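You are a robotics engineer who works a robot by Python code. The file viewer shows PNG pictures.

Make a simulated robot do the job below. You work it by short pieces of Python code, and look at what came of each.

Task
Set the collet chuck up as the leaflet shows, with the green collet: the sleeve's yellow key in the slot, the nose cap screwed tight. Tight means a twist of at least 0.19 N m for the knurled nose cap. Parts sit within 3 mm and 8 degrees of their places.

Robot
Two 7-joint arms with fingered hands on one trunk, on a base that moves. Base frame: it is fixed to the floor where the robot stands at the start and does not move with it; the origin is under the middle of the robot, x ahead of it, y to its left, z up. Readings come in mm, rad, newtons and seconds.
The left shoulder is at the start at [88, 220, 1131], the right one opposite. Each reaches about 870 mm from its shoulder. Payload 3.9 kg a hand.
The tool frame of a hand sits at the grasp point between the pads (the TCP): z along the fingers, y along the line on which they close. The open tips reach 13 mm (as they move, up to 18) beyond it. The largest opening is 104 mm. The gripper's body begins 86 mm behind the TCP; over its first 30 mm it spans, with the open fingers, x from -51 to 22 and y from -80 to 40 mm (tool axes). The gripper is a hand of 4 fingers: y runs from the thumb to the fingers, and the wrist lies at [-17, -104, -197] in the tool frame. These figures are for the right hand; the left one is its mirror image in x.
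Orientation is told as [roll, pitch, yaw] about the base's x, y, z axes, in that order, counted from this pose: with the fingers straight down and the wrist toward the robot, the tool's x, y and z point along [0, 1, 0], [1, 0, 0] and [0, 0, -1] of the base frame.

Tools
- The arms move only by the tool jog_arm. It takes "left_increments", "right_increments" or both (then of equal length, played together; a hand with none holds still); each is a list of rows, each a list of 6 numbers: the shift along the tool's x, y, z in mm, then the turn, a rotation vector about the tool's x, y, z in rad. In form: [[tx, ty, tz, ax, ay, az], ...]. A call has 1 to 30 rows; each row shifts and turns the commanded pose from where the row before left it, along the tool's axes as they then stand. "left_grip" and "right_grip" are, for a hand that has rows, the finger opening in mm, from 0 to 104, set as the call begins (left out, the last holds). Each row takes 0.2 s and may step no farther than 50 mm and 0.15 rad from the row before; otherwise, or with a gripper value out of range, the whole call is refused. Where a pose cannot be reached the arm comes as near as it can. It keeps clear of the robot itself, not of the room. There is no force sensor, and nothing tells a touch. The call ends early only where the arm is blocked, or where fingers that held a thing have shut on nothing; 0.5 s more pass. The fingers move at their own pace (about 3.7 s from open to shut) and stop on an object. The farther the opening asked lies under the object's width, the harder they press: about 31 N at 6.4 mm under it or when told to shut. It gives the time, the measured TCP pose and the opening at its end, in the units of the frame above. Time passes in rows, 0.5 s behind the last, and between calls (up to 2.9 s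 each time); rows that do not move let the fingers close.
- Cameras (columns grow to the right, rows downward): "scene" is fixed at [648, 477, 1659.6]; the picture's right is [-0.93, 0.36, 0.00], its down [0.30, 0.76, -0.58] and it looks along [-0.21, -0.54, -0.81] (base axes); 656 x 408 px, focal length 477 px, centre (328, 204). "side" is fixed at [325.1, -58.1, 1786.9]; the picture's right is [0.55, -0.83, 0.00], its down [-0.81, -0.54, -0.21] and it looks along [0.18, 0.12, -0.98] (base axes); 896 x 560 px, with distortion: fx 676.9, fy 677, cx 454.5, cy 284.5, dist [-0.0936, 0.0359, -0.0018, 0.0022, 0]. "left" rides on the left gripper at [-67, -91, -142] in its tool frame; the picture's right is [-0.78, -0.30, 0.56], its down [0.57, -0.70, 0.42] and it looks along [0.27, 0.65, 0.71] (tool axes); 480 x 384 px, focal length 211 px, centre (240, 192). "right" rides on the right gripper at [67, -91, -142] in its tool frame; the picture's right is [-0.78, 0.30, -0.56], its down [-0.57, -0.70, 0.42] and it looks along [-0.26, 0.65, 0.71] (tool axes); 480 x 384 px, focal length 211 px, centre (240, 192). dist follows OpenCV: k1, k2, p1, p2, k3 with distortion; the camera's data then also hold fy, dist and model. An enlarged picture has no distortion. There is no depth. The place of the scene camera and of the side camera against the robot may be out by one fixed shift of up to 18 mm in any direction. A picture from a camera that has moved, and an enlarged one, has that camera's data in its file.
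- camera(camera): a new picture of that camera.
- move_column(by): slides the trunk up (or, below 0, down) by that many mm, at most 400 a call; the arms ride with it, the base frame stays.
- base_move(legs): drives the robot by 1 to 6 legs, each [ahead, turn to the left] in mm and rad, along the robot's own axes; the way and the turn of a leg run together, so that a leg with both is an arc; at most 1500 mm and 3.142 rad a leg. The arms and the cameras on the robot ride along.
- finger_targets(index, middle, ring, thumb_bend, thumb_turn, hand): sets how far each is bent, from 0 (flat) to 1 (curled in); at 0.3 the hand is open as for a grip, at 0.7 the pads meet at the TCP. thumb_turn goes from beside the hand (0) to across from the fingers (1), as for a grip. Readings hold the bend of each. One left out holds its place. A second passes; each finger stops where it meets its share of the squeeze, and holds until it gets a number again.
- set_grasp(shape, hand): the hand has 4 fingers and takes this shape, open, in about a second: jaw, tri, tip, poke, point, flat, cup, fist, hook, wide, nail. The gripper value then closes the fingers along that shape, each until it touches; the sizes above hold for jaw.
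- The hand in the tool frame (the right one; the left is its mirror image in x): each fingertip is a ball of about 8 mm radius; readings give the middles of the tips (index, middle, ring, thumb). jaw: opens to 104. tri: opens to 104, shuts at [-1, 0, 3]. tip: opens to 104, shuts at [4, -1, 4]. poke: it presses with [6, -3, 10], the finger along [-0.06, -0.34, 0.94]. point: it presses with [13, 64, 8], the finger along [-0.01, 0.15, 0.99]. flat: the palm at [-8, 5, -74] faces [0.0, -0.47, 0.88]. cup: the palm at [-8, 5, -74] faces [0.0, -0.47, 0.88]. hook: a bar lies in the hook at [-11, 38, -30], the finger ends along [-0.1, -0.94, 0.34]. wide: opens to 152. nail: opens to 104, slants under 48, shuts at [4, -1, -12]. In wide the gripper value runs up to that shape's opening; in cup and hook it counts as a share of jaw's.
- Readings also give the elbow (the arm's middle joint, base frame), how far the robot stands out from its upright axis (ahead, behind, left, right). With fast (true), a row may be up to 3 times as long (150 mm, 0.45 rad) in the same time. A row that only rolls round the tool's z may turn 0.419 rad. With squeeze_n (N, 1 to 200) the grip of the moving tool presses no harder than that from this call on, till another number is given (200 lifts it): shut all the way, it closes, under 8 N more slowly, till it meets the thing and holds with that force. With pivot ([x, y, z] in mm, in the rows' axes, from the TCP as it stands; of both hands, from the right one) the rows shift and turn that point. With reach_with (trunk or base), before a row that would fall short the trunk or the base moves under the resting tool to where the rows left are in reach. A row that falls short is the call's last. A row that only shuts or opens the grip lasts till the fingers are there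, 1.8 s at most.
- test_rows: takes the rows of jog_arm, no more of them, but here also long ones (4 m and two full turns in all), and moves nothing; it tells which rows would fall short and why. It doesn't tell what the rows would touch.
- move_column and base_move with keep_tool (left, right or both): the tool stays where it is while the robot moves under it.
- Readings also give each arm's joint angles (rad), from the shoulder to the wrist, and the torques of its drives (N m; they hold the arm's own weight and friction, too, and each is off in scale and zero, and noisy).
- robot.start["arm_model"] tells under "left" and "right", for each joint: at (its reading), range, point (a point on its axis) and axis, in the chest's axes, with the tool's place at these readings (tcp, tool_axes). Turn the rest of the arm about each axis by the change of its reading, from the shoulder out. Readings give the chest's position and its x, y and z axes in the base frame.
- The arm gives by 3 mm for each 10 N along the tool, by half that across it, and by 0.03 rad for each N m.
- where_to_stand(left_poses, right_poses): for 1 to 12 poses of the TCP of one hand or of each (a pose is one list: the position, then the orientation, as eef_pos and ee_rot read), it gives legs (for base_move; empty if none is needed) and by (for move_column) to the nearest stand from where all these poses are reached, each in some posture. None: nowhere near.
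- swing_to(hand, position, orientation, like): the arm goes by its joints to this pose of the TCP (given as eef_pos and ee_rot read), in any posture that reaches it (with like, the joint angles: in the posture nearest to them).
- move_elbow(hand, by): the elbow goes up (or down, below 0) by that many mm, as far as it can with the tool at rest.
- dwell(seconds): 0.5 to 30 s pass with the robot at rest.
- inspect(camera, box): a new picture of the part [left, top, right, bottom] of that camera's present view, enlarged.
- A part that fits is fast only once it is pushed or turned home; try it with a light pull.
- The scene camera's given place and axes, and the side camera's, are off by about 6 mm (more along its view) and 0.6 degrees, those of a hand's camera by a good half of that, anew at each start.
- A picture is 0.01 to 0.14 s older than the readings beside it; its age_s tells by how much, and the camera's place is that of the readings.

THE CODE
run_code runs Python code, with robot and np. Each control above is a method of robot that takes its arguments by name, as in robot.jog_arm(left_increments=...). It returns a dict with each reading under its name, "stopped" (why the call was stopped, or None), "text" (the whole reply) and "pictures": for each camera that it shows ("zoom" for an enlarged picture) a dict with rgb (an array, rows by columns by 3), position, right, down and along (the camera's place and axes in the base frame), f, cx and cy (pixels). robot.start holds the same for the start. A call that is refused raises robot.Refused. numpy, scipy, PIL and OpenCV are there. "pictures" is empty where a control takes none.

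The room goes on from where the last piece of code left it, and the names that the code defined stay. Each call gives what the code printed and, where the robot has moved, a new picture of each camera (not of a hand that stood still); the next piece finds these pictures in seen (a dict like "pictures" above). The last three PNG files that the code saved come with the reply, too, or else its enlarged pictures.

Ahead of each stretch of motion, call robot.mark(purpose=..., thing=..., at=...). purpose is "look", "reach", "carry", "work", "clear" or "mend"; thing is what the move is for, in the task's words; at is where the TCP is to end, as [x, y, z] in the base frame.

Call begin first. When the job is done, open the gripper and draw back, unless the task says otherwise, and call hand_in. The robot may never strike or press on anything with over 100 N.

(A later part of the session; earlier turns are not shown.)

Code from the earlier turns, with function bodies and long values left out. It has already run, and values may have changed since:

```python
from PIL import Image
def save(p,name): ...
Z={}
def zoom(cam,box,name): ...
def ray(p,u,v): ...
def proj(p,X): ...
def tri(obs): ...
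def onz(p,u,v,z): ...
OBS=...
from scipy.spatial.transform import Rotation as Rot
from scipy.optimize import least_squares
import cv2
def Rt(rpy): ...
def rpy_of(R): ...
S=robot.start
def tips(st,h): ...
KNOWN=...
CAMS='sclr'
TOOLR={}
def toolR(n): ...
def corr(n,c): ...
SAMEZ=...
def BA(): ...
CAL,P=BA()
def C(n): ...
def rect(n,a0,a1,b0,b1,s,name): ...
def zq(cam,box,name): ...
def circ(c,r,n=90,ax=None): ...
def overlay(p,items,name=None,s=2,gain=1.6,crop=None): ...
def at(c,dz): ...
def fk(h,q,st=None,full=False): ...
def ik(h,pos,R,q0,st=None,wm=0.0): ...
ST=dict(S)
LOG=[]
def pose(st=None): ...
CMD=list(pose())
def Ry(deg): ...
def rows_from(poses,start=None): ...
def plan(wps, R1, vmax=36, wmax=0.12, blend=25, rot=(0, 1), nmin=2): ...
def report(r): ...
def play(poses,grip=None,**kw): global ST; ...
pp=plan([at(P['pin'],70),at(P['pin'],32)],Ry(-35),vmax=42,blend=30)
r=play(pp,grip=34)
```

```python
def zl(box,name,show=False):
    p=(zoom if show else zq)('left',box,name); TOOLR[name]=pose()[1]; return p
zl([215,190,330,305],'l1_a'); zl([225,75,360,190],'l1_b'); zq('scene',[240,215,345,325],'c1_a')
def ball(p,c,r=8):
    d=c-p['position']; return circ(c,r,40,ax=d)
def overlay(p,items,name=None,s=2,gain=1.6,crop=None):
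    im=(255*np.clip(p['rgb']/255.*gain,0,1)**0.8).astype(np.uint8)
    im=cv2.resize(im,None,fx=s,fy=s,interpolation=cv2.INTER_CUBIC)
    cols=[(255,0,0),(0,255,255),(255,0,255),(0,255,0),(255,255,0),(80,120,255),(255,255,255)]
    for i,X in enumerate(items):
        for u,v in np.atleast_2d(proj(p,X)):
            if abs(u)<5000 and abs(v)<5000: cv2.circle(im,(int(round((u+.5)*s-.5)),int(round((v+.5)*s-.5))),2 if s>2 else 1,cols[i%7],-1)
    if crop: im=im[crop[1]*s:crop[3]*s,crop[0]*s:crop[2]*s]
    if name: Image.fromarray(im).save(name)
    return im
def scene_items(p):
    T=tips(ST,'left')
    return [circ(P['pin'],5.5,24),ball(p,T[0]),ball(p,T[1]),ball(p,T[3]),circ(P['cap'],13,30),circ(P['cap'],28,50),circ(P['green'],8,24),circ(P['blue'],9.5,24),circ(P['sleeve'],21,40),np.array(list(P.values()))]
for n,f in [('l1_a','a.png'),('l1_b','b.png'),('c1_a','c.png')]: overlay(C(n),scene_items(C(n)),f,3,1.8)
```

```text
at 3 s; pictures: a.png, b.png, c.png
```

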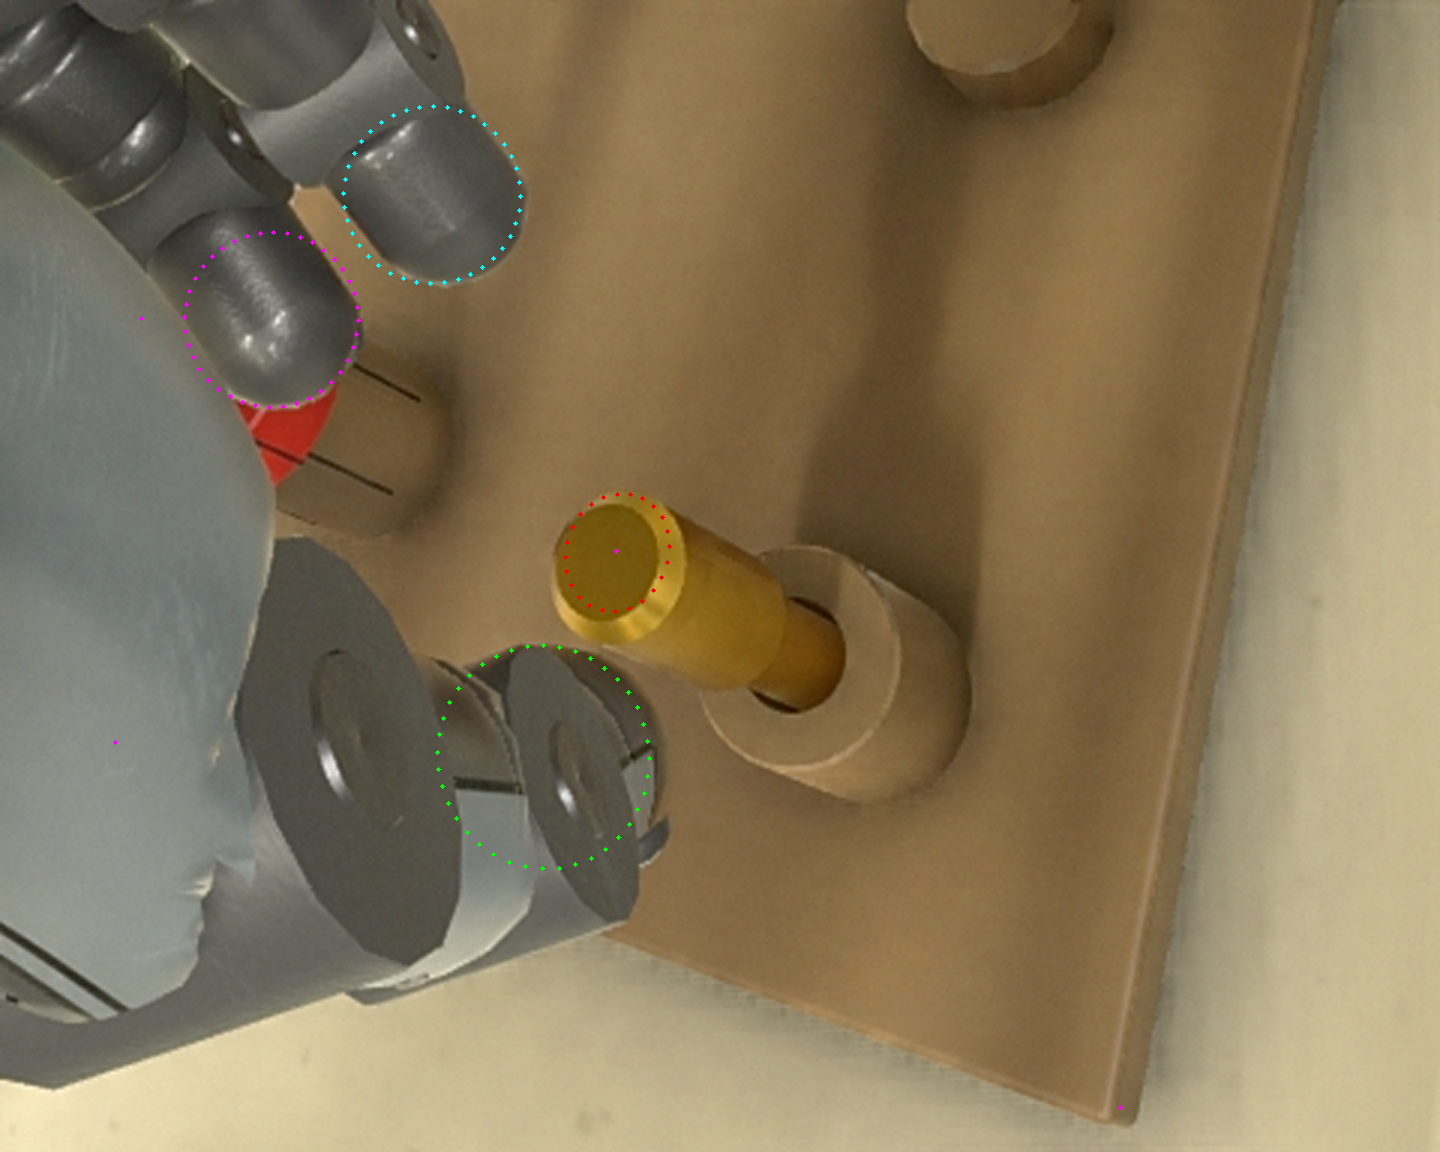

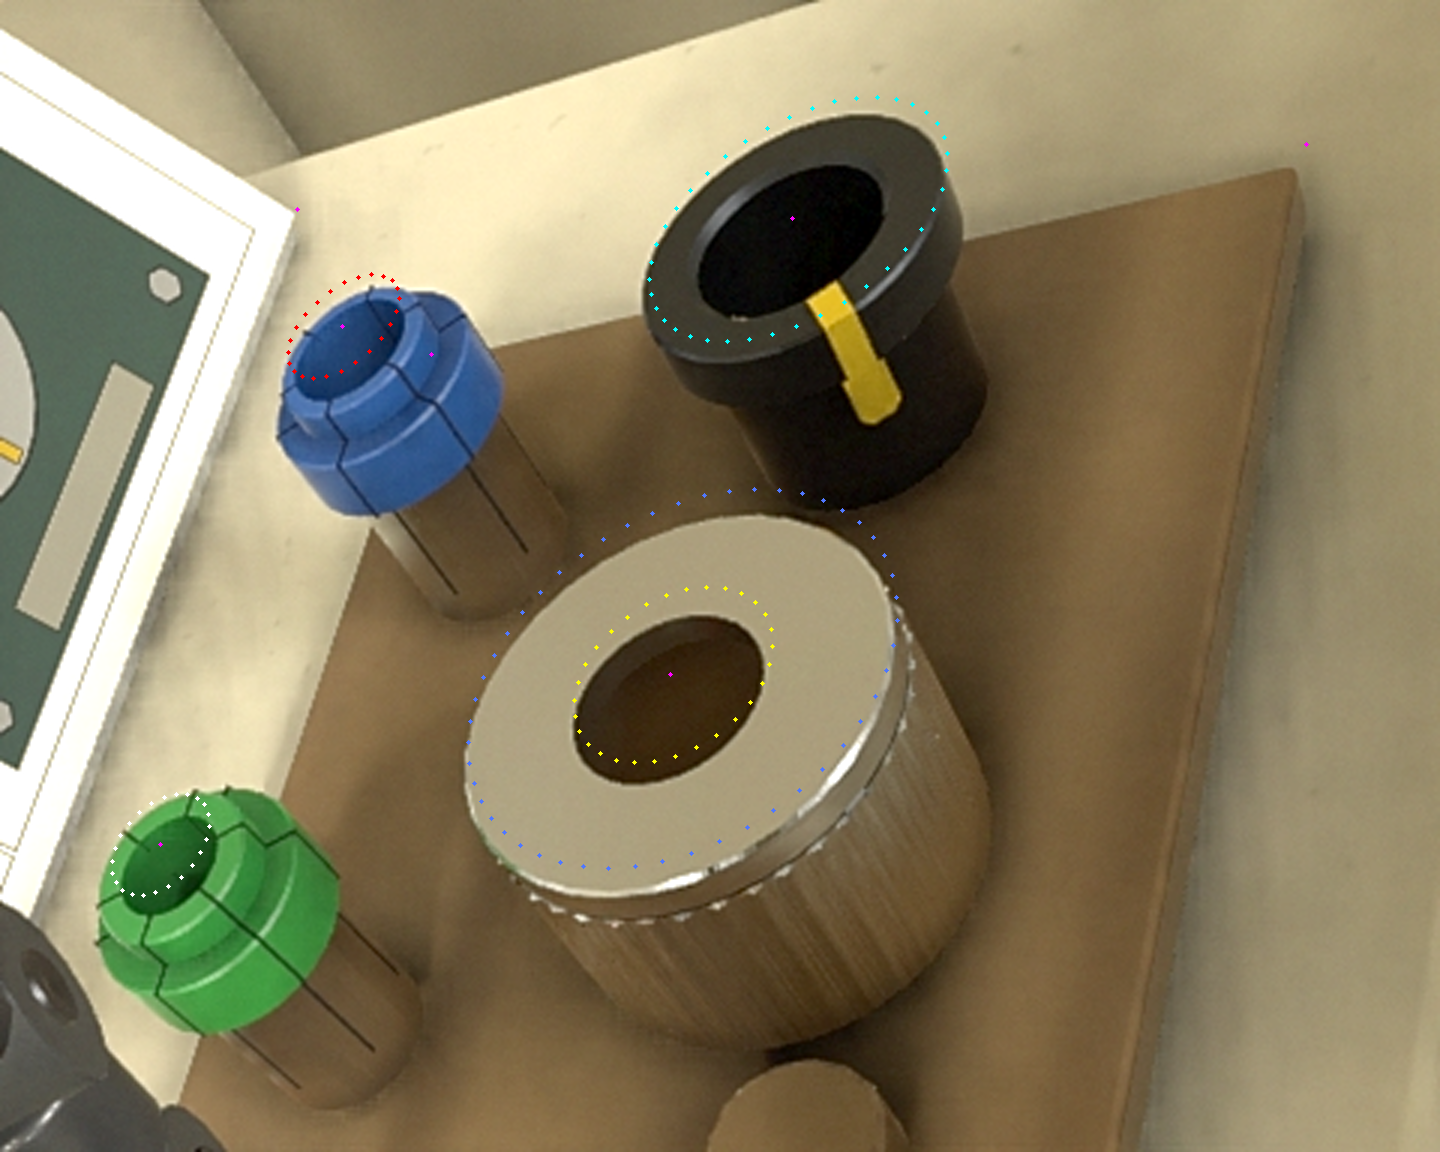

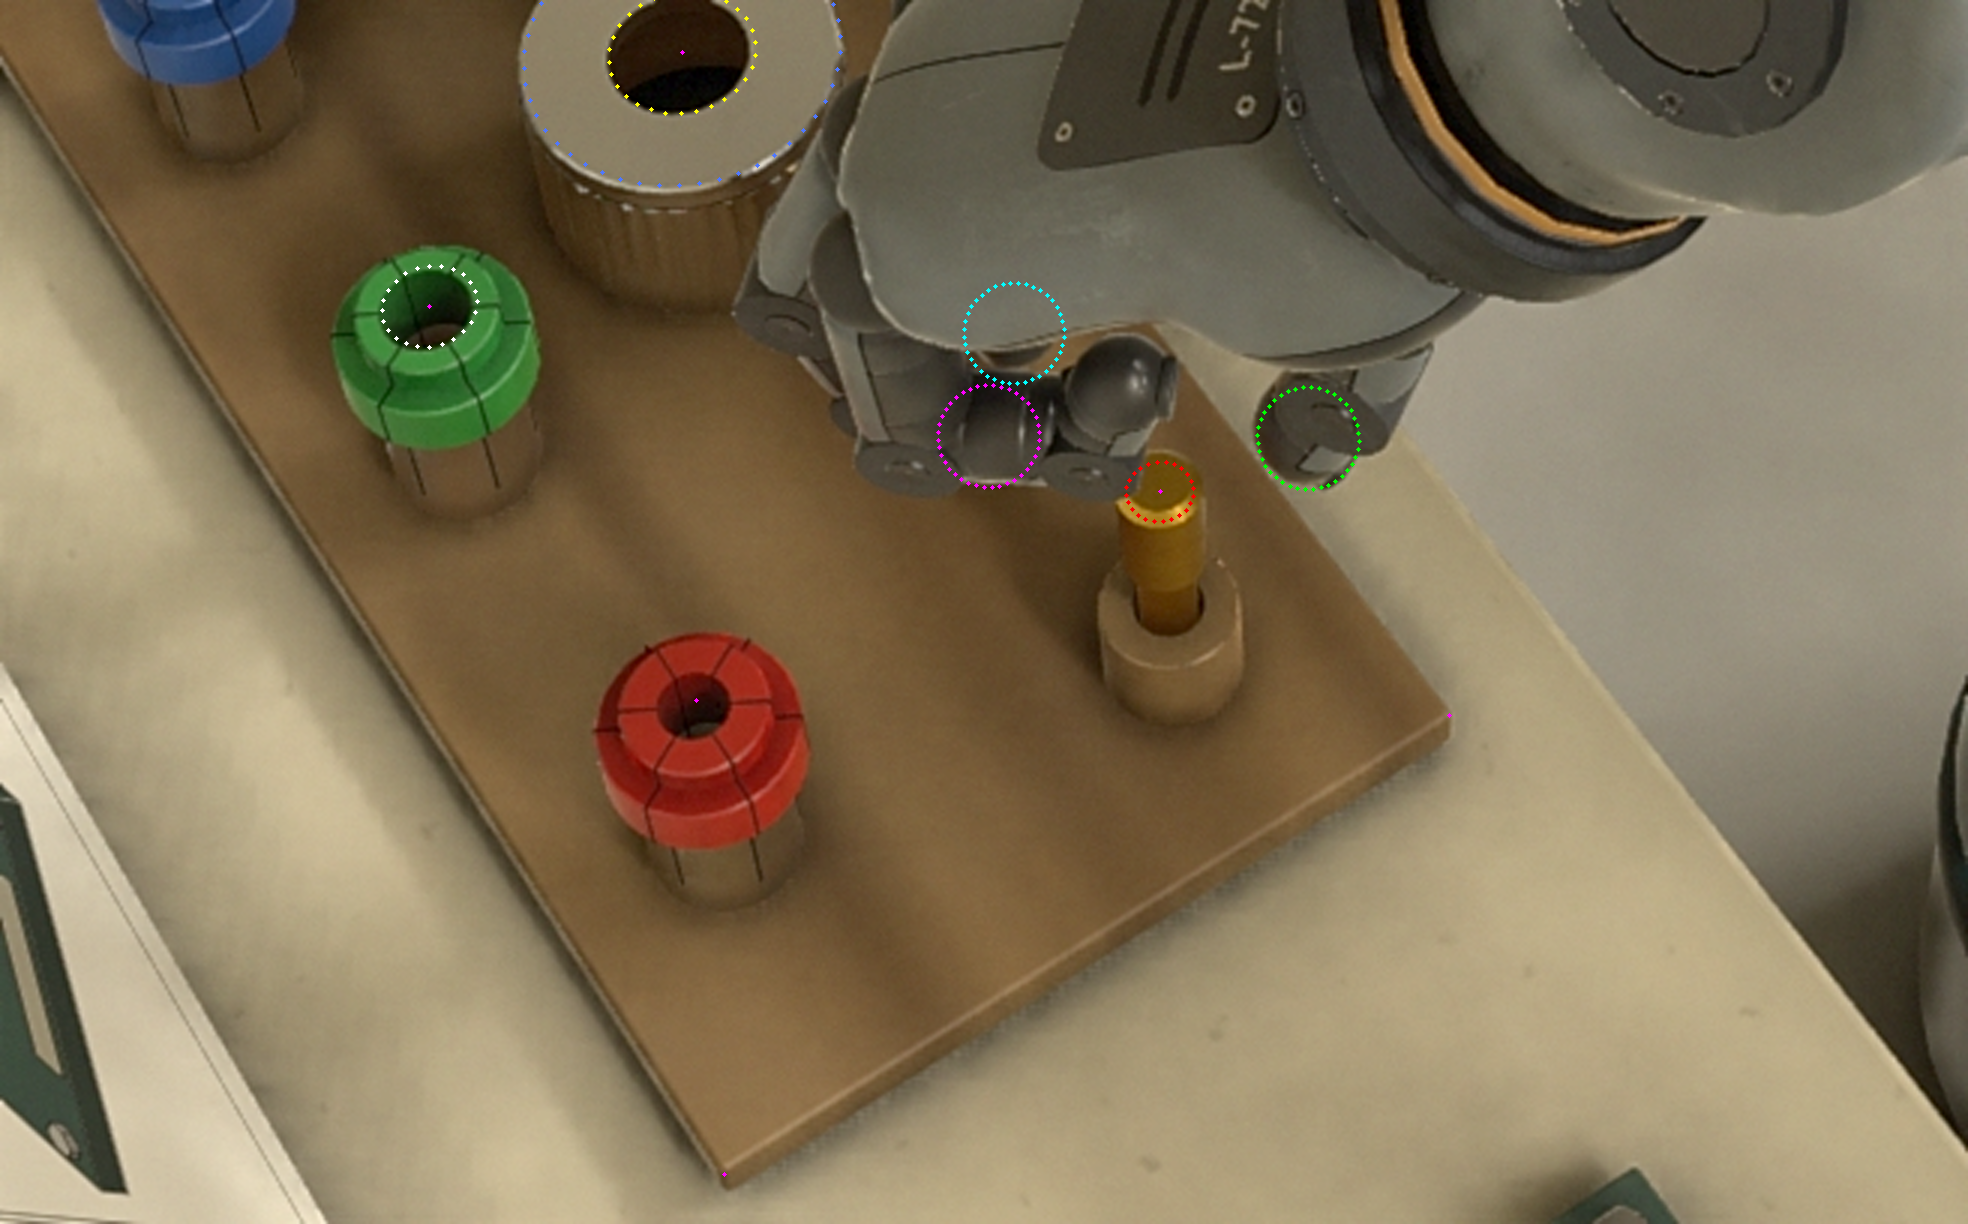

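```python
def d3(n,u,v,s=3,o=(0,0)): return (n,(u+.5)/s-.5+o[0],(v+.5)/s-.5+o[1])
OBS['pin']+=[d3('l1_a',609,560),d3('c1_a',1162,484)]
OBS['b_nl']+=[d3('l1_a',1112,1119)]
OBS['cap']+=[d3('l1_b',669,698),d3('c1_a',679,55)]
OBS['green']+=[d3('l1_b',169,864)]
OBS['blue']+=[d3('l1_b',349,346)]
OBS['sleeve']+=[d3('l1_b',788,236)]
OBS['b_nr']+=[d3('l1_b',1295,168)]
OBS['lf_br']+=[d3('l1_b',296,215)]
OBS['red']+=[d3('c1_a',693,706)]
T=tips(ST,'left')
KNOWN2=[d3('l1_a',437,197)+(T[0],),d3('l1_a',275,320)+(T[1],),d3('c1_a',1308,438)+(T[3],),('s1_pin',544,286,T[0])]
VIEWP={'l':pose(S)[0],'l1':pose()[0]}; VC={}
def vid(n): return n.split('_')[0]
def corr(n,c,vc=None):
    vc=VC if vc is None else vc
    p=Z[n]; i=CAMS.index(n[0]); t=c[6*i:6*i+3]; w=c[6*i+3:6*i+6]
    if n[0] in 'lr': t=toolR(n)@t; w=toolR(n)@w
    else: t=t+c[24:27]
    Q=cv2.Rodrigues(w)[0]; pos=p['position']+t
    if vid(n) in vc:
        e=vc[vid(n)]; Q2=cv2.Rodrigues(e[3:])[0]; o=VIEWP[vid(n)]; pos=o+Q2@(pos-o)+e[:3]; Q=Q2@Q
    q=dict(p); q['position']=pos
    for a in ('right','down','along'): q[a]=Q@p[a]
    return q
def BA(verbose=True):
    global VC
    names=list(OBS); used=set(o[0] for k in names for o in OBS[k])|set(k[0] for k in KNOWN+KNOWN2)
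    vs=sorted(set(vid(n) for n in used if n[0]=='l')); m=27+6*len(vs)
    x0=np.concatenate([CAL,np.zeros(m-27)]+[P[k] if k in P else tri([(C(n),u,v) for n,u,v in OBS[k]])[0] for k in names])
    def res(x):
        c=x[:27]; vc=dict(zip(vs,x[27:m].reshape(-1,6))); Pp=dict(zip(names,x[m:].reshape(-1,3))); Cc={n:corr(n,c,vc) for n in used}; r=[]
        for k in names:
            for n,u,v in OBS[k]: r+=list((proj(Cc[n],Pp[k])-[u,v])/1.0)
        for n,u,v,X in KNOWN: r+=list((proj(Cc[n],X)-[u,v])/7)
        for n,u,v,X in KNOWN2: r+=list((proj(corr(n,c,{}),X)-[u,v])/2.5)
        for g in SAMEZ:
            zs=np.array([Pp[k][2] for k in g]); r+=list((zs-zs.mean())/0.4)
        for i,(st,sr) in enumerate([(5,.008),(5,.008),(2.5,.005),(2.5,.005)]):
            r+=list(c[6*i:6*i+3]/st)+list(c[6*i+3:6*i+6]/sr)
        for v in vs: r+=list(vc[v][:3]/0.3)+list(vc[v][3:]/0.001)
        r+=list(c[24:27]/9)
        return np.array(r)
    s=least_squares(res,x0,loss='soft_l1',f_scale=1.5,x_scale='jac')
    sd=np.sqrt(np.diag(np.linalg.inv(s.jac.T@s.jac)))
    c=s.x[:27]; VC=dict(zip(vs,s.x[27:m].reshape(-1,6))); Pp=dict(zip(names,s.x[m:].reshape(-1,3)))
    for i in range(4): print(CAMS[i],c[6*i:6*i+3],np.degrees(c[6*i+3:6*i+6]),sd[6*i:6*i+3])
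    for v in vs: print(v,VC[v][:3],np.degrees(VC[v][3:]))
    print(c[24:],s.cost)
    for j,k in enumerate(names):
        if verbose or k in('chucktop','green','sleeve','cap'): print(k,Pp[k],sd[m+3*j:m+3+3*j],[tuple(np.round(proj(corr(n,c),Pp[k])-[u,v],1).tolist()) for n,u,v in OBS[k]])
    for n,u,v,X in KNOWN2: print(n,proj(corr(n,c,{}),X)-[u,v])
    return c,Pp
CAL,P=BA()
```

```text
s [-1.63  1.23 -0.63] [ 0.3  -0.06  0.37] [3.82 3.87 3.47]
c [-0.93 -3.43 -0.08] [-0.07 -0.31  0.15] [3.78 3.93 3.48]
l [ 0.42  1.7  -0.75] [-0.08  0.39  0.1 ] [0.81 0.79 0.84]
r [ 1.25 -0.73 -1.37] [-0.09  0.33 -0.06] [1.74 1.52 1.53]
l [ 0.04  0.17 -0.08] [ 0.03  0.01 -0.01]
l1 [-0.08 -0.14  0.12] [-0.02  0.    0.01]
[-10.27  -6.92  -2.32] 41.29644259081711
bolt_nr [490.24 184.38 834.78] [0.71 0.62 1.45] [(0.3, 0.2), (0.0, 0.1), (-0.4, 0.4)]
bolt_nl [461.14 311.88 834.72] [0.87 0.83 1.48] [(-0.2, -0.1), (-0.4, 0.0), (0.3, 0.4)]
bolt_fr [598.01 208.85 834.73] [0.82 0.69 1.45] [(0.1, -0.0), (-0.2, -0.1), (-0.2, 0.1), (-0.1, 0.7)]
chucktop [529.41 259.72 886.35] [0.76 0.68 1.37] [(-1.1, 0.6), (0.2, -0.2), (-0.1, -1.6)]
green [624.02 -23.7  882.08] [0.78 0.61 1.15] [(-0.0, -0.1), (0.3, 1.4), (0.4, 0.9), (0.7, 3.4), (-1.1, -0.6)]
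blue [ 644.83 -111.28  882.04] [0.89 0.76 1.15] [(0.7, -0.4), (-0.1, 0.3), (-0.6, 2.5), (-0.9, 0.1)]
red [603.78  63.89 881.77] [0.71 0.57 1.16] [(1.0, 0.1), (-1.0, -0.3), (-1.1, -0.5), (0.6, -0.4)]
sleeve [ 589.47 -141.3   867.65] [0.85 0.79 1.26] [(-0.5, 0.1), (0.7, -0.4), (0.9, -1.0), (0.4, 0.3)]
cap [568.47 -64.96 870.75] [0.75 0.63 1.22] [(-0.0, -0.1), (0.3, -0.4), (0.1, -0.2), (0.5, 0.3)]
pin [521.89  60.18 894.38] [0.62 0.47 1.15] [(-0.5, 0.1), (0.3, -0.4), (-0.1, 0.2), (-0.4, 0.3)]
b_fr [ 685.87 -152.94  828.88] [1.11 0.96 1.36] [(0.0, 0.2), (0.3, 0.3), (0.2, -0.3)]
b_fl [621.85 119.45 828.8 ] [0.82 0.65 1.35] [(-0.2, -0.1), (-0.5, -0.4), (0.0, 0.8)]
b_nl [481.08  85.69 828.98] [0.64 0.53 1.35] [(0.7, -0.3), (0.4, 0.2), (-1.9, 1.8), (0.6, -0.3)]
b_nr [ 545.56 -186.65  828.75] [0.95 1.13 1.38] [(-1.2, 0.1), (-2.3, -0.2), (0.4, -0.6)]
lf_bl [659.82 213.37 824.37] [1.06 0.94 1.71] [(0.2, -0.3), (0.2, -0.2), (0.0, 0.5)]
lf_br [ 752.   -197.11  824.42] [1.55 1.28 1.68] [(0.2, -0.2), (0.4, -1.6), (-0.9, 0.0), (0.2, 0.5)]
lf_tr [ 898.94 -164.62 1084.56] [1.73 1.21 1.43] [(-0.5, 1.0), (-2.0, -0.5), (0.3, -1.5)]
lf_tl [ 808.55  245.17 1084.7 ] [1.31 1.13 1.44] [(-0.4, -0.1), (0.5, 1.1)]
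lf_x [752.01 121.13 942.49] [1.17 0.87 1.54] [(0.5, -0.8), (3.9, 0.0), (0.1, 1.3), (0.8, -0.2)]
lf_c [ 764.66 -108.25  879.06] [1.43 1.05 2.02] [(-0.0, -0.1), (-0.1, -0.6), (-0.3, 0.7), (0.3, 0.1)]
l1_a [-0.32  0.25]
l1_a [0.87 0.45]
c1_a [-0.68 -2.4 ]
s1_pin [-3.27  0.66]
at 3 s; pictures: none, as the robot has not moved
```

```python
def sync():
    CMD[0],CMD[1]=pose()
def hold(n=1): return [(CMD[0].copy(),CMD[1].copy())]*n
sync()
Rg=Ry(-35); g=at(P['pin'],-3.4)-Rg@np.array([1.4,1.2,0])
r=play(plan([g],Rg,vmax=14))
zl([195,170,310,285],'l2_a')
overlay(C('l2_a'),scene_items(C('l2_a')),'a.png',2,1.8)
p,R=pose(); print(R.T@(P['pin']-p))
```

```text
t 4.4 stopped None pos [520.5  58.8 891.5] rpy [  0.29  -0.23 -35.18] err [ 0.4  -0.92  0.52] [ 0.1  -0.35 -0.18]
 w 34.0 tips [[-8.5, 24.9, 4.2], [10.8, 23.6, 3.8], [29.4, -6.3, -52.9], [0.1, -25.8, 3.1]] bend [0.57, 0.57, 0.95, 0.57, 1.0]
 q [0.658, 0.878, -0.759, 2.229, 0.777, -1.302, 0.614] tau [13.62, 3.71, 9.49, 3.65, -1.43, 0.81, -0.05] elbow [253.5, 412.6, 985.9] chest [0.7, -0.1, 1120.9]
[ 1.94  0.35 -2.87]
at 4 s; pictures: scene, left, side, a.png
```

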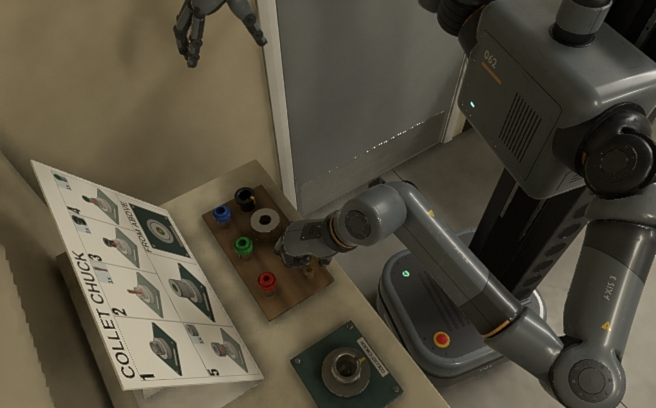

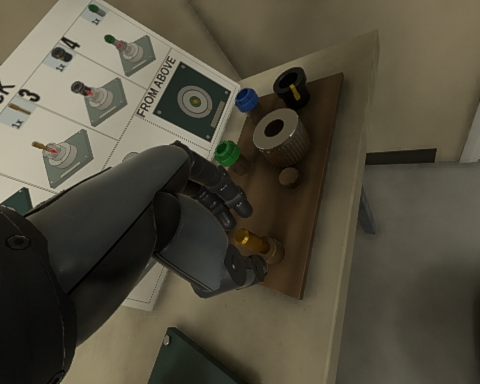

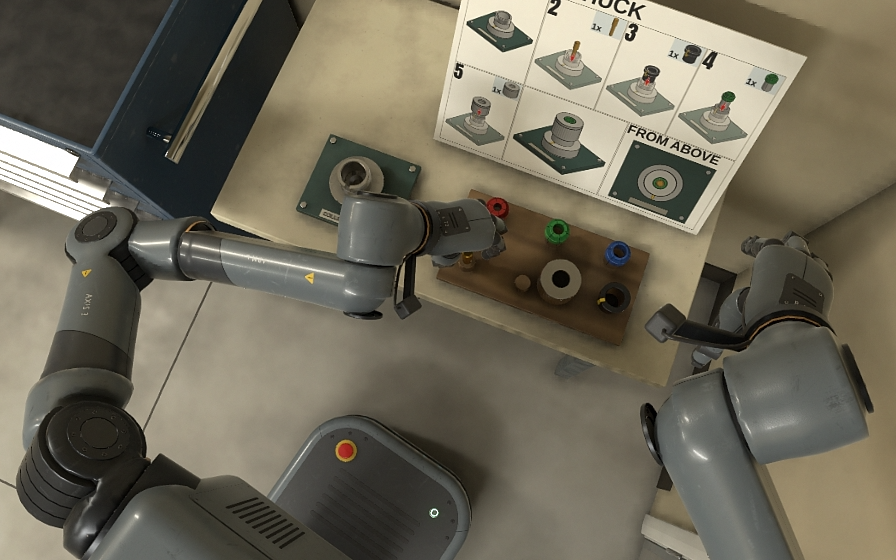

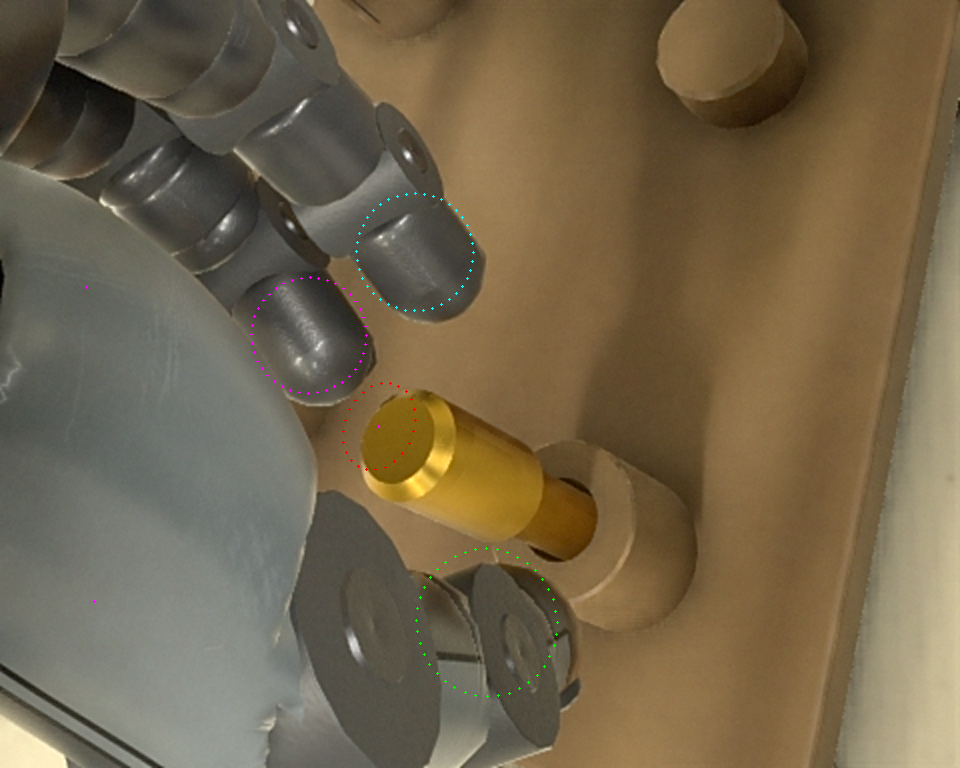

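```python
for n,st in [('l_pin',S),('l1_a',LOG[0][2]),('l1_b',LOG[0][2]),('l2_a',LOG[1][2])]:
    p,R=pose(st); z=Z[n]
    print(n,R.T@(z['position']-p),1000*R.T@z['along'],1000*R.T@z['right'],z['f'],z['cx'],z['cy'])
p,R=pose(); z=seen['left']; print(R.T@(z['position']-p),1000*R.T@z['along'])
r=robot.camera(camera='left'); print(r.keys()); print(r['text'])
```

```text
l_pin [ -67.78  -90.56 -144.2 ] [266.09 647.17 714.4 ] [-777.39 -294.15  556.  ] 1352.3 -1008.0 -275.2
l1_a [ -67.09  -90.6  -141.61] [263.12 649.82 713.1 ] [-775.8  -296.81  556.78] 705.5 131.5 6.7
l1_b [ -67.09  -90.6  -141.61] [263.12 649.82 713.1 ] [-775.8  -296.81  556.78] 705.5 64.7 390.7
l2_a [ -67.26  -91.51 -139.41] [265.82 648.53 713.24] [-774.73 -296.69  558.35] 705.5 198.3 73.5
[ -67.26  -91.51 -139.41] [265.82 648.53 713.24]
dict_keys(['stopped', 'text', 'taken', 'pictures'])
taken
at 4 s; pictures: none, as the robot has not moved
```

```python
for n,st in [('l_pin',S),('l1_a',LOG[0][2]),('l2_a',LOG[1][2])]:
    p,R=pose(st); z=Z[n]; pf,Rf=fk('left',st['left_joint angles'],st)
    print(n,'read',p,'fk-read',pf-p,np.degrees(Rot.from_matrix(Rf@R.T).as_rotvec()),'cam-read',z['position']-R@np.array([-67,-91,-142])-p, st['chest position'],st['chest axes'][0],st['robot x, y, heading'],st['right_eef_pos'],st['right_ee_rot'],st['right_joint angles'])
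zq('right',[0,120,130,260],'r2_a')
for n in ['r_b','r1_pin','r2_a']: print(Z[n]['position'],1000*Z[n]['along'])
a=cv2.cvtColor(Z['r1_pin']['rgb'].astype(np.uint8),cv2.COLOR_RGB2GRAY).astype(np.float32)[:,150:];b=cv2.cvtColor(Z['r2_a']['rgb'].astype(np.uint8),cv2.COLOR_RGB2GRAY).astype(np.float32)[:,150:]
print(cv2.phaseCorrelate(a,b))
```

```text
l_pin read [ 572.   201.4 1152. ] fk-read [-0.42  0.87  1.44] [-0.    0.05  0.12] cam-read [ 0.43 -0.78  2.2 ] [0.4, 0.8, 1121.6] [1.0, 0.0, -0.0002] [1.9, -3.6, 0.0] [555.2, -210.3, 1167.0] [-0.001, -0.001, -0.003] [1.443, 1.449, -0.827, 2.075, 1.471, -1.538, 0.986]
l1_a read [522.7  59.8 925.8] fk-read [-0.18 -1.    0.3 ] [-0.03 -0.1  -0.1 ] cam-read [ 0.28 -0.3  -0.4 ] [0.7, 0.0, 1120.9] [1.0, 0.0, -0.0002] [1.9, -3.6, 0.0] [555.4, -210.2, 1166.9] [-0.001, -0.001, -0.003] [1.445, 1.447, -0.827, 2.073, 1.473, -1.539, 0.986]
l2_a read [520.5  58.8 891.5] fk-read [0.42 0.06 0.45] [-0.07 -0.09 -0.02] cam-read [-0.55  0.09 -2.6 ] [0.7, -0.1, 1120.9] [1.0, 0.0, -0.0002] [1.9, -3.6, 0.0] [555.4, -210.3, 1166.8] [-0.001, -0.001, -0.003] [1.443, 1.447, -0.827, 2.073, 1.473, -1.539, 0.986]
[ 464.2 -145.1 1310.4] [ 647.6 -265.9 -714.1]
[ 464.4 -145.1 1310.4] [ 647.6 -265.7 -714.1]
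[ 464.5 -145.2 1310.3] [ 647.5 -265.8 -714.2]
((-0.14467768731026354, -0.27802614182721186), 0.9816170881191889)
at 4 s; pictures: 061_zoom.png
```

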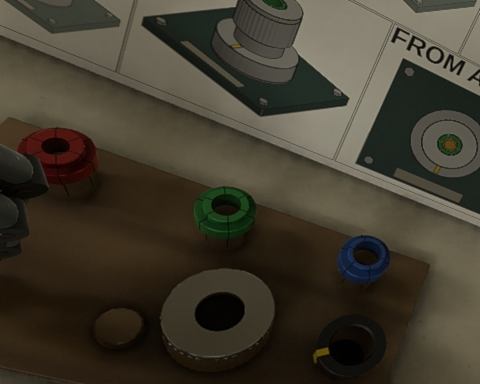

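```python
MNT_p=np.array([-67.2,-90.9,-141.8])
_a=np.array([265.0,648.5,713.6]);_a/=np.linalg.norm(_a);_r=np.array([-776.0,-295.9,557.0]);_r-=_a*(_r@_a);_r/=np.linalg.norm(_r);_d=np.cross(_a,_r)
MNT_R=np.array([_r,_d,_a]).T
def best(st=None,z=None):
    st=st or ST; p,R=pose(st); pf,Rf=fk('left',st['left_joint angles'],st)
    ps=[p,pf];Rs=[R,Rf];w=[1,.6];wr=[1,1]
    if z is not None:
        Rc=np.array([z['right'],z['down'],z['along']]).T@MNT_R.T; Rs.append(Rc); wr.append(.6); ps.append(z['position']-R@MNT_p); w.append(.2)
    return np.average(ps,0,w),Rot.from_matrix(np.array(Rs)).mean(wr).as_matrix()
RAW={}; VST={}
def fixcam(n,st):
    RAW.setdefault(n,dict(Z[n])); p,R=best(st,RAW[n]); q=dict(RAW[n]); q['position']=p+R@MNT_p; M=R@MNT_R
    q['right'],q['down'],q['along']=M[:,0],M[:,1],M[:,2]; Z[n]=q; TOOLR[n]=R; VIEWP[vid(n)]=p; VST[vid(n)]=(st,p,R)
for n in list(Z):
    if n[0]=='l': fixcam(n,{'l':S,'l1':LOG[0][2],'l2':LOG[1][2]}[vid(n)])
def zl(box,name,show=False):
    (zoom if show else zq)('left',box,name); fixcam(name,ST); return Z[name]
def tips(st,h):
    if h=='left':
        p,R=best(st); return p+np.array(st['left_fingertips'])@R.T
    return np.array(st[h+'_eef_pos'])+np.array(st[h+'_fingertips'])@Rt(st[h+'_ee_rot']).T
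T=tips(LOG[0][2],'left')
KNOWN2=[d3('l1_a',437,197)+(T[0],),d3('l1_a',275,320)+(T[1],),d3('c1_a',1308,438)+(T[3],),('s1_pin',544,286,T[0])]
OBS['pin'].append(d3('l2_a',399,440,2))
CAL,P=BA()
p,R=best(); print(R.T@(P['pin']-p))
```

```text
s [-1.39  1.3  -0.24] [0.25 0.01 0.38] [3.8  3.87 3.48]
c [-1.05 -3.41 -0.7 ] [-0.15 -0.23  0.16] [3.77 3.92 3.49]
l [ 0.4   2.47 -1.49] [0.05 0.22 0.05] [0.78 0.77 0.85]
r [ 1.25 -0.67 -1.12] [-0.05  0.29 -0.07] [1.71 1.51 1.51]
l [0.06 0.1  0.  ] [0.02 0.   0.01]
l1 [-0.25 -0.15 -0.09] [-0.01  0.01 -0.01]
l2 [0.22 0.07 0.17] [-0.  0. -0.]
[-9.56 -6.55 -3.13] 40.706123672375405
bolt_nr [489.82 183.83 834.46] [0.7  0.58 1.4 ] [(0.4, 0.2), (0.0, 0.2), (-0.4, 0.4)]
bolt_nl [460.74 311.23 834.37] [0.86 0.77 1.43] [(-0.0, -0.2), (-0.5, 0.0), (0.2, 0.7)]
bolt_fr [597.49 208.3  834.37] [0.81 0.65 1.4 ] [(0.1, 0.0), (-0.1, -0.2), (-0.3, 0.0), (-0.1, 0.7)]
chucktop [529.03 259.17 885.9 ] [0.74 0.64 1.34] [(-1.0, 0.6), (0.2, -0.2), (-0.1, -1.4)]
green [623.6  -24.01 881.95] [0.77 0.58 1.11] [(-0.1, -0.1), (0.3, 1.4), (0.5, 0.7), (0.7, 3.3), (-0.9, -0.6)]
blue [ 644.42 -111.54  881.93] [0.88 0.73 1.11] [(0.7, -0.4), (-0.1, 0.3), (-0.6, 2.4), (-0.8, 0.1)]
red [603.33  63.51 881.6 ] [0.7  0.54 1.13] [(0.9, 0.1), (-0.9, -0.4), (-1.1, -0.6), (0.6, -0.5)]
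sleeve [ 589.05 -141.56  867.79] [0.85 0.76 1.22] [(-0.4, 0.1), (0.7, -0.6), (0.9, -1.1), (0.5, 0.4)]
cap [568.05 -65.3  870.85] [0.74 0.6  1.18] [(0.0, -0.1), (0.3, -0.4), (0.2, -0.1), (0.5, 0.1)]
pin [521.61  59.8  893.78] [0.61 0.43 1.08] [(-0.5, 0.2), (0.5, -0.7), (0.7, 0.7), (-0.5, 0.8), (-0.8, -0.1)]
b_fr [ 685.37 -153.22  828.8 ] [1.09 0.93 1.31] [(0.0, 0.2), (0.2, 0.3), (0.2, -0.2)]
b_fl [621.3  118.96 828.66] [0.81 0.62 1.31] [(-0.3, -0.2), (-0.4, -0.6), (-0.0, 0.7)]
b_nl [480.57  85.25 828.85] [0.63 0.5  1.3 ] [(0.4, -0.1), (0.7, 0.2), (-1.8, 1.9), (0.3, -0.7)]
b_nr [ 545.25 -187.22  828.7 ] [0.95 1.08 1.32] [(-1.5, 0.0), (-1.9, -0.1), (0.5, -0.3)]
lf_bl [659.23 212.81 823.94] [1.05 0.9  1.66] [(0.2, -0.3), (0.2, -0.2), (-0.1, 0.5)]
lf_br [ 751.6  -197.35  823.98] [1.53 1.25 1.62] [(0.1, -0.2), (0.1, -1.5), (-0.9, 0.1), (0.3, 0.4)]
lf_tr [ 898.82 -164.68 1083.74] [1.7  1.19 1.39] [(-0.4, 1.1), (-2.0, -0.4), (0.2, -1.3)]
lf_tl [ 808.17  244.98 1083.83] [1.28 1.11 1.4 ] [(-0.3, -0.1), (0.3, 0.9)]
lf_x [751.54 120.82 941.93] [1.15 0.84 1.52] [(0.5, -0.8), (3.9, -0.0), (0.0, 1.1), (0.8, -0.2)]
lf_c [ 764.16 -108.49  878.74] [1.41 1.03 1.98] [(-0.0, -0.0), (-0.1, -0.6), (-0.3, 0.6), (0.3, 0.1)]
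l1_a [-0.01  0.46]
l1_a [1.13 0.39]
c1_a [-1.17 -2.51]
s1_pin [-2.61 -0.36]
[ 1.36  0.23 -2.11]
at 4 s; pictures: none, as the robot has not moved
```

```python
r=play(hold(1),grip=0,squeeze_n=10)
zl([195,170,310,285],'l3_a')
overlay(C('l3_a'),scene_items(C('l3_a')),'a.png',2,1.8)
zq('side',[400,205,540,300],'s3_a'); overlay(C('s3_a'),scene_items(C('s3_a')),'b.png',2,1.8,[250,100,650,450])
```

```text
t 6.3 stopped None pos [520.6  58.9 891.9] rpy [  0.29  -0.34 -35.18] err [ 0.5  -0.82  0.92] [ 0.04 -0.45 -0.18]
 w 4.5 tips [[-7.8, 8.8, 4.4], [10.7, 9.3, 3.8], [29.6, -7.1, -58.0], [-0.3, -13.8, 2.9]] bend [0.68, 0.69, 0.98, 0.66, 1.0]
 q [0.658, 0.878, -0.759, 2.229, 0.777, -1.304, 0.614] tau [13.65, 3.65, 9.37, 3.71, -1.35, 0.73, -0.02] elbow [258.5, 413.1, 988.3] chest [0.6, -0.1, 1120.9]
at 6 s; pictures: scene, left, side, a.png, b.png
```

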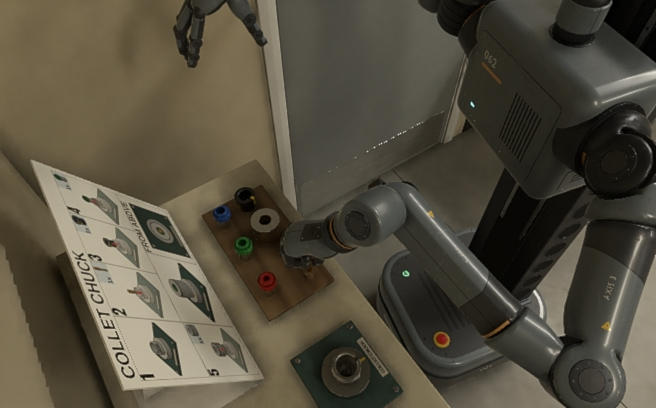

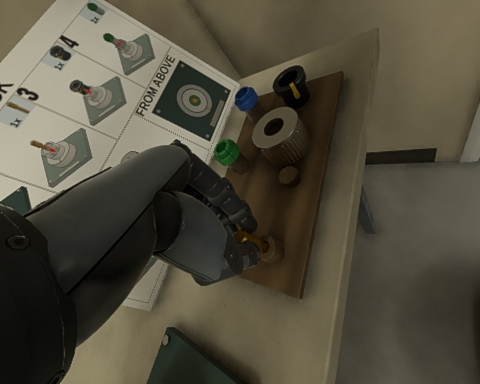

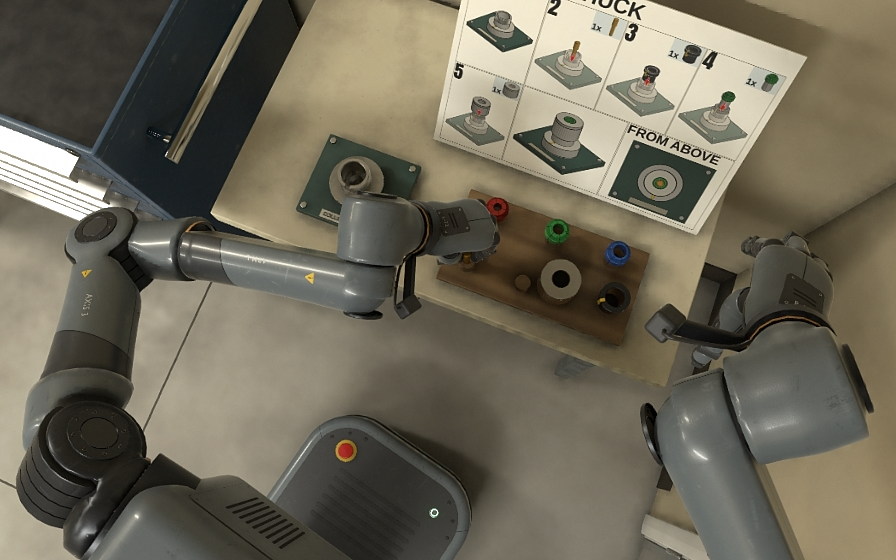

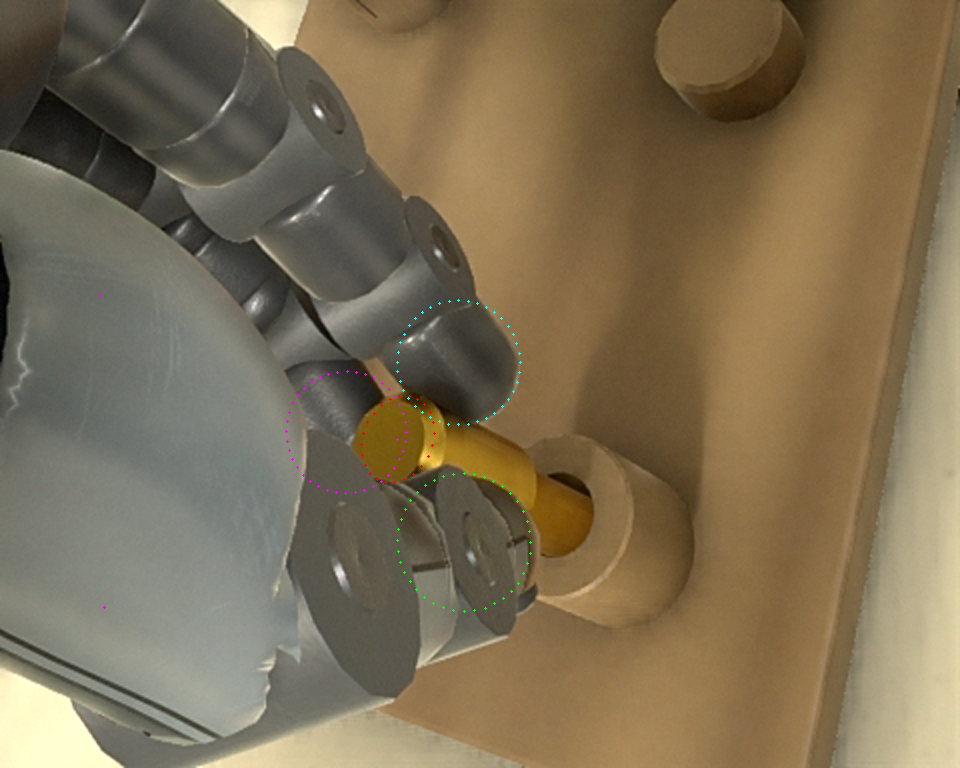

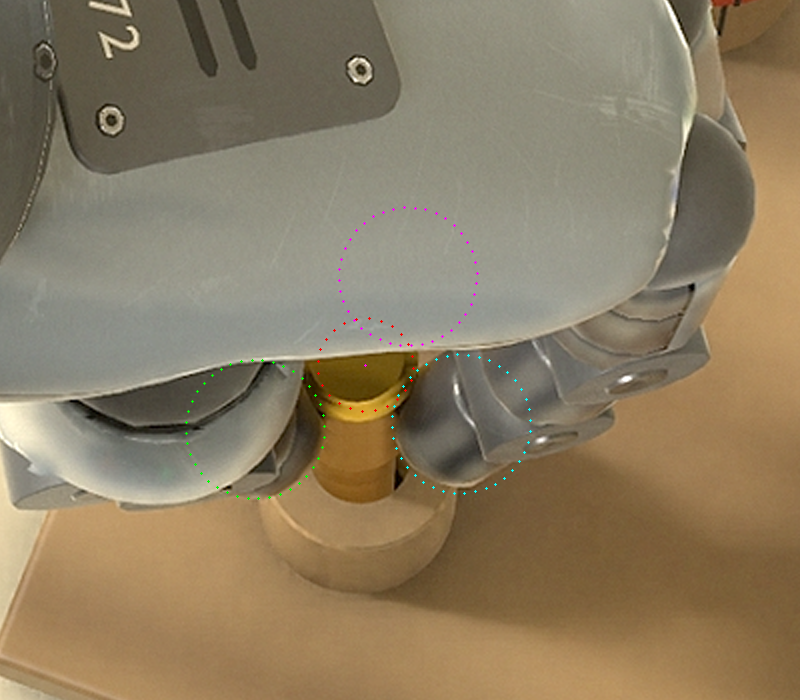

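```python
# rebuild the commanded pose as the sum of all rows
p1,R1=pose(LOG[0][2]); dp=R1.T@(LOG[1][0]-p1); dR=R1.T@LOG[1][1]
CMD[0]=LOG[0][0]+LOG[0][1]@dp; CMD[1]=LOG[0][1]@dR
print(CMD[0],np.degrees(rpy_of(CMD[1])))
ch=P['chucktop']; Rp=Ry(-25); tgt=at(ch,71)-Rp@np.array([1.5,-0.5,0])
robot.mark(purpose='carry',thing='brass pin',at=[528,258,900])
pp=plan([at(CMD[0],76),at(tgt,10),tgt],Rp,vmax=28,blend=38,rot=(0.15,0.9))
print(np.array([p for p,_ in pp]))
r=play(pp)
zl([205,195,345,310],'l4_a',True); zoom('side',[285,120,425,215],'s4_a'); zoom('scene',[290,320,400,408],'c4_a')
```

```text
[519.66  59.09 890.3 ] [  0.29  -0.23 -35.39]
[[519.66  59.09 893.68]
 [519.66  59.09 903.8 ]
 [519.66  59.09 920.67]
 [519.76  61.24 944.07]
 [520.54  78.2  963.14]
 [521.75 104.23 966.44]
 [522.97 130.65 966.52]
 [524.19 157.07 966.6 ]
 [525.42 183.49 966.68]
 [526.64 209.91 966.76]
 [527.74 233.5  966.62]
 [528.51 250.29 965.3 ]
 [528.85 257.6  960.27]
 [528.85 257.6  956.9 ]]
t 9.4 stopped None pos [527.7 258.1 958.1] rpy [  0.11   0.23 -24.92] err [-1.15  0.5   1.2 ] [0.2  0.16 0.08]
 w 4.2 tips [[-6.6, 9.6, 3.9], [10.4, 7.5, 4.1], [29.6, -4.6, -63.4], [-0.3, -13.8, 2.9]] bend [0.69, 0.7, 1.0, 0.66, 1.0]
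 q [0.302, 1.232, -0.134, 2.25, 1.189, -1.293, 0.377] tau [12.06, 8.17, 9.89, 2.14, -1.28, 0.89, 0.02] elbow [154.8, 488.6, 1036.9] chest [0.8, 0.2, 1120.9]
l4_a (384, 480, 3) 705.5 123.1 -10.0
s4_a (563, 896, 3) 3944.9 1034.1 968.6
c4_a (408, 656, 3) 2211.0 249.2 -537.8
at 9 s; pictures: scene, left, side, l4_a.png, s4_a.png, c4_a.png
```

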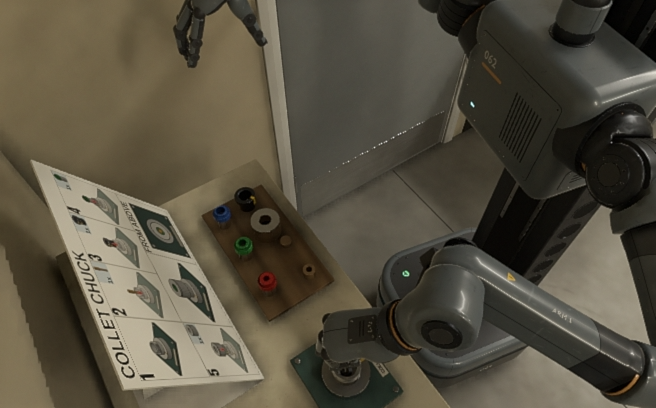

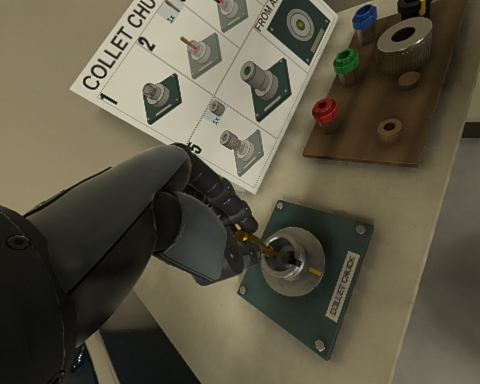

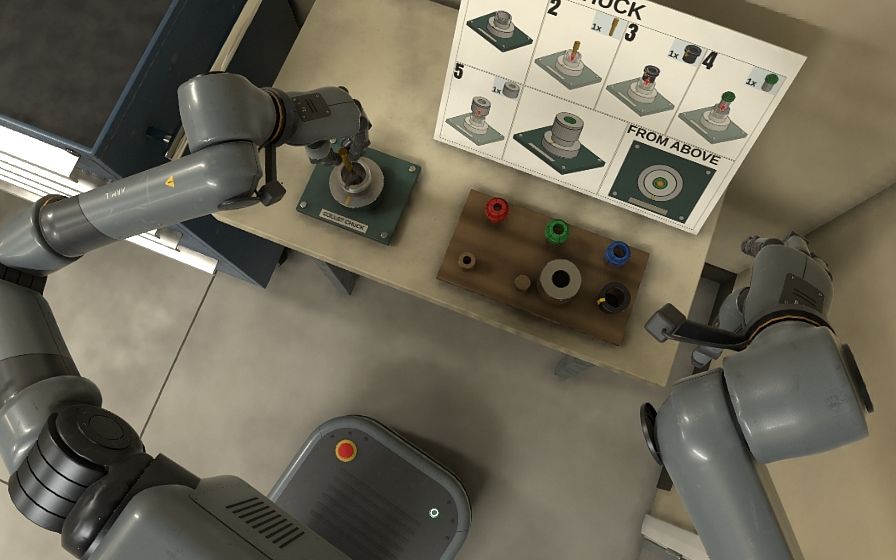

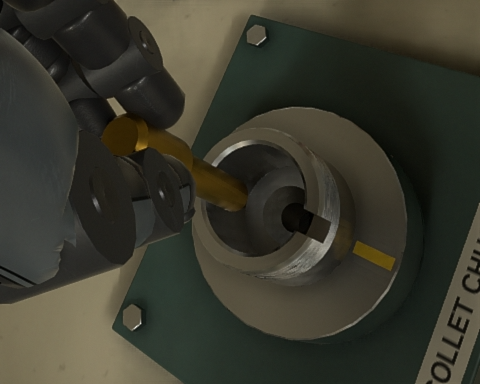

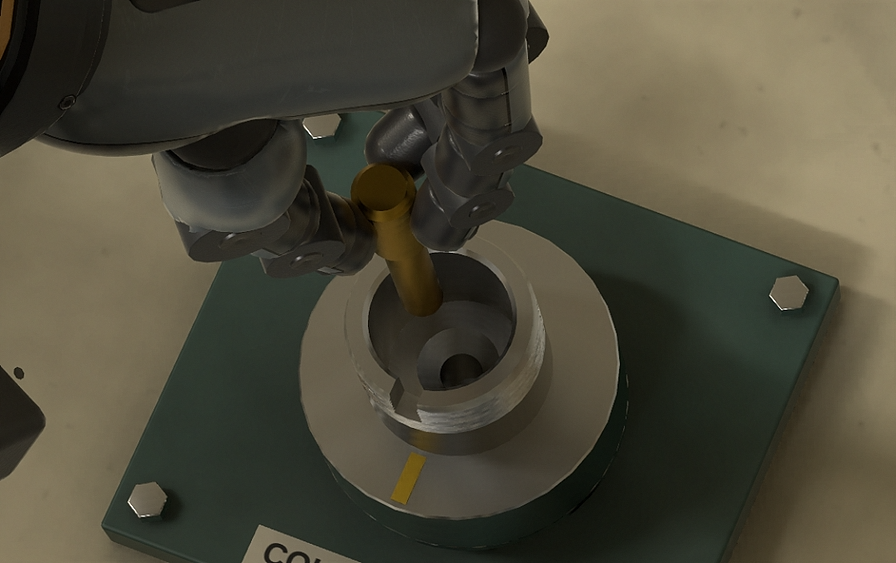

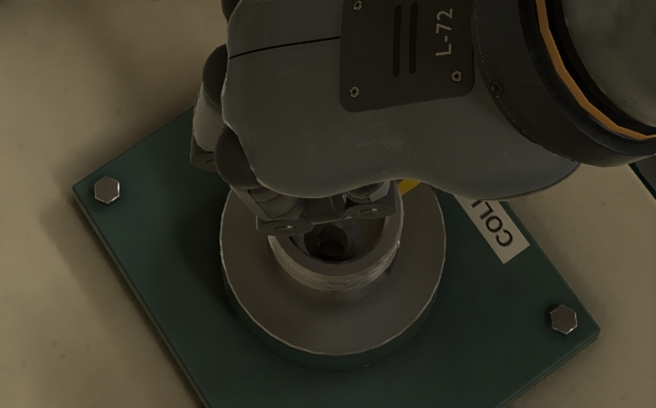

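```python
zl([225,190,390,365],'l4_b'); zl([222,212,302,282],'l4_c')
def pinitems(top,ax=np.array([0,0,1.])): return [circ(top,5,16,ax),circ(top-26*ax,7,16,ax),circ(top-64*ax,5,16,ax)]
def chuckitems(): 
    ch=P['chucktop']; return [circ(ch,19,40),circ(at(ch,-32),39.5,60),np.array([P['bolt_nr'],P['bolt_nl'],P['bolt_fr'],P['bolt_nl']+P['bolt_fr']-P['bolt_nr']])]
top,e=tri([(C('l4_a'),120,135),(C('s4_a'),382,188)]); print(top,e)
overlay(C('l4_b'),chuckitems(),'a.png',3,1.8)
overlay(C('l4_c'),pinitems(top)+chuckitems(),'b.png',3,2.2)
overlay(C('s4_a'),pinitems(top)+chuckitems(),'c.png',4,2.2,[300,140,580,440])
```

```text
[528.14 259.87 963.55] [0.8, 0.8]
at 9 s; pictures: a.png, b.png, c.png
```

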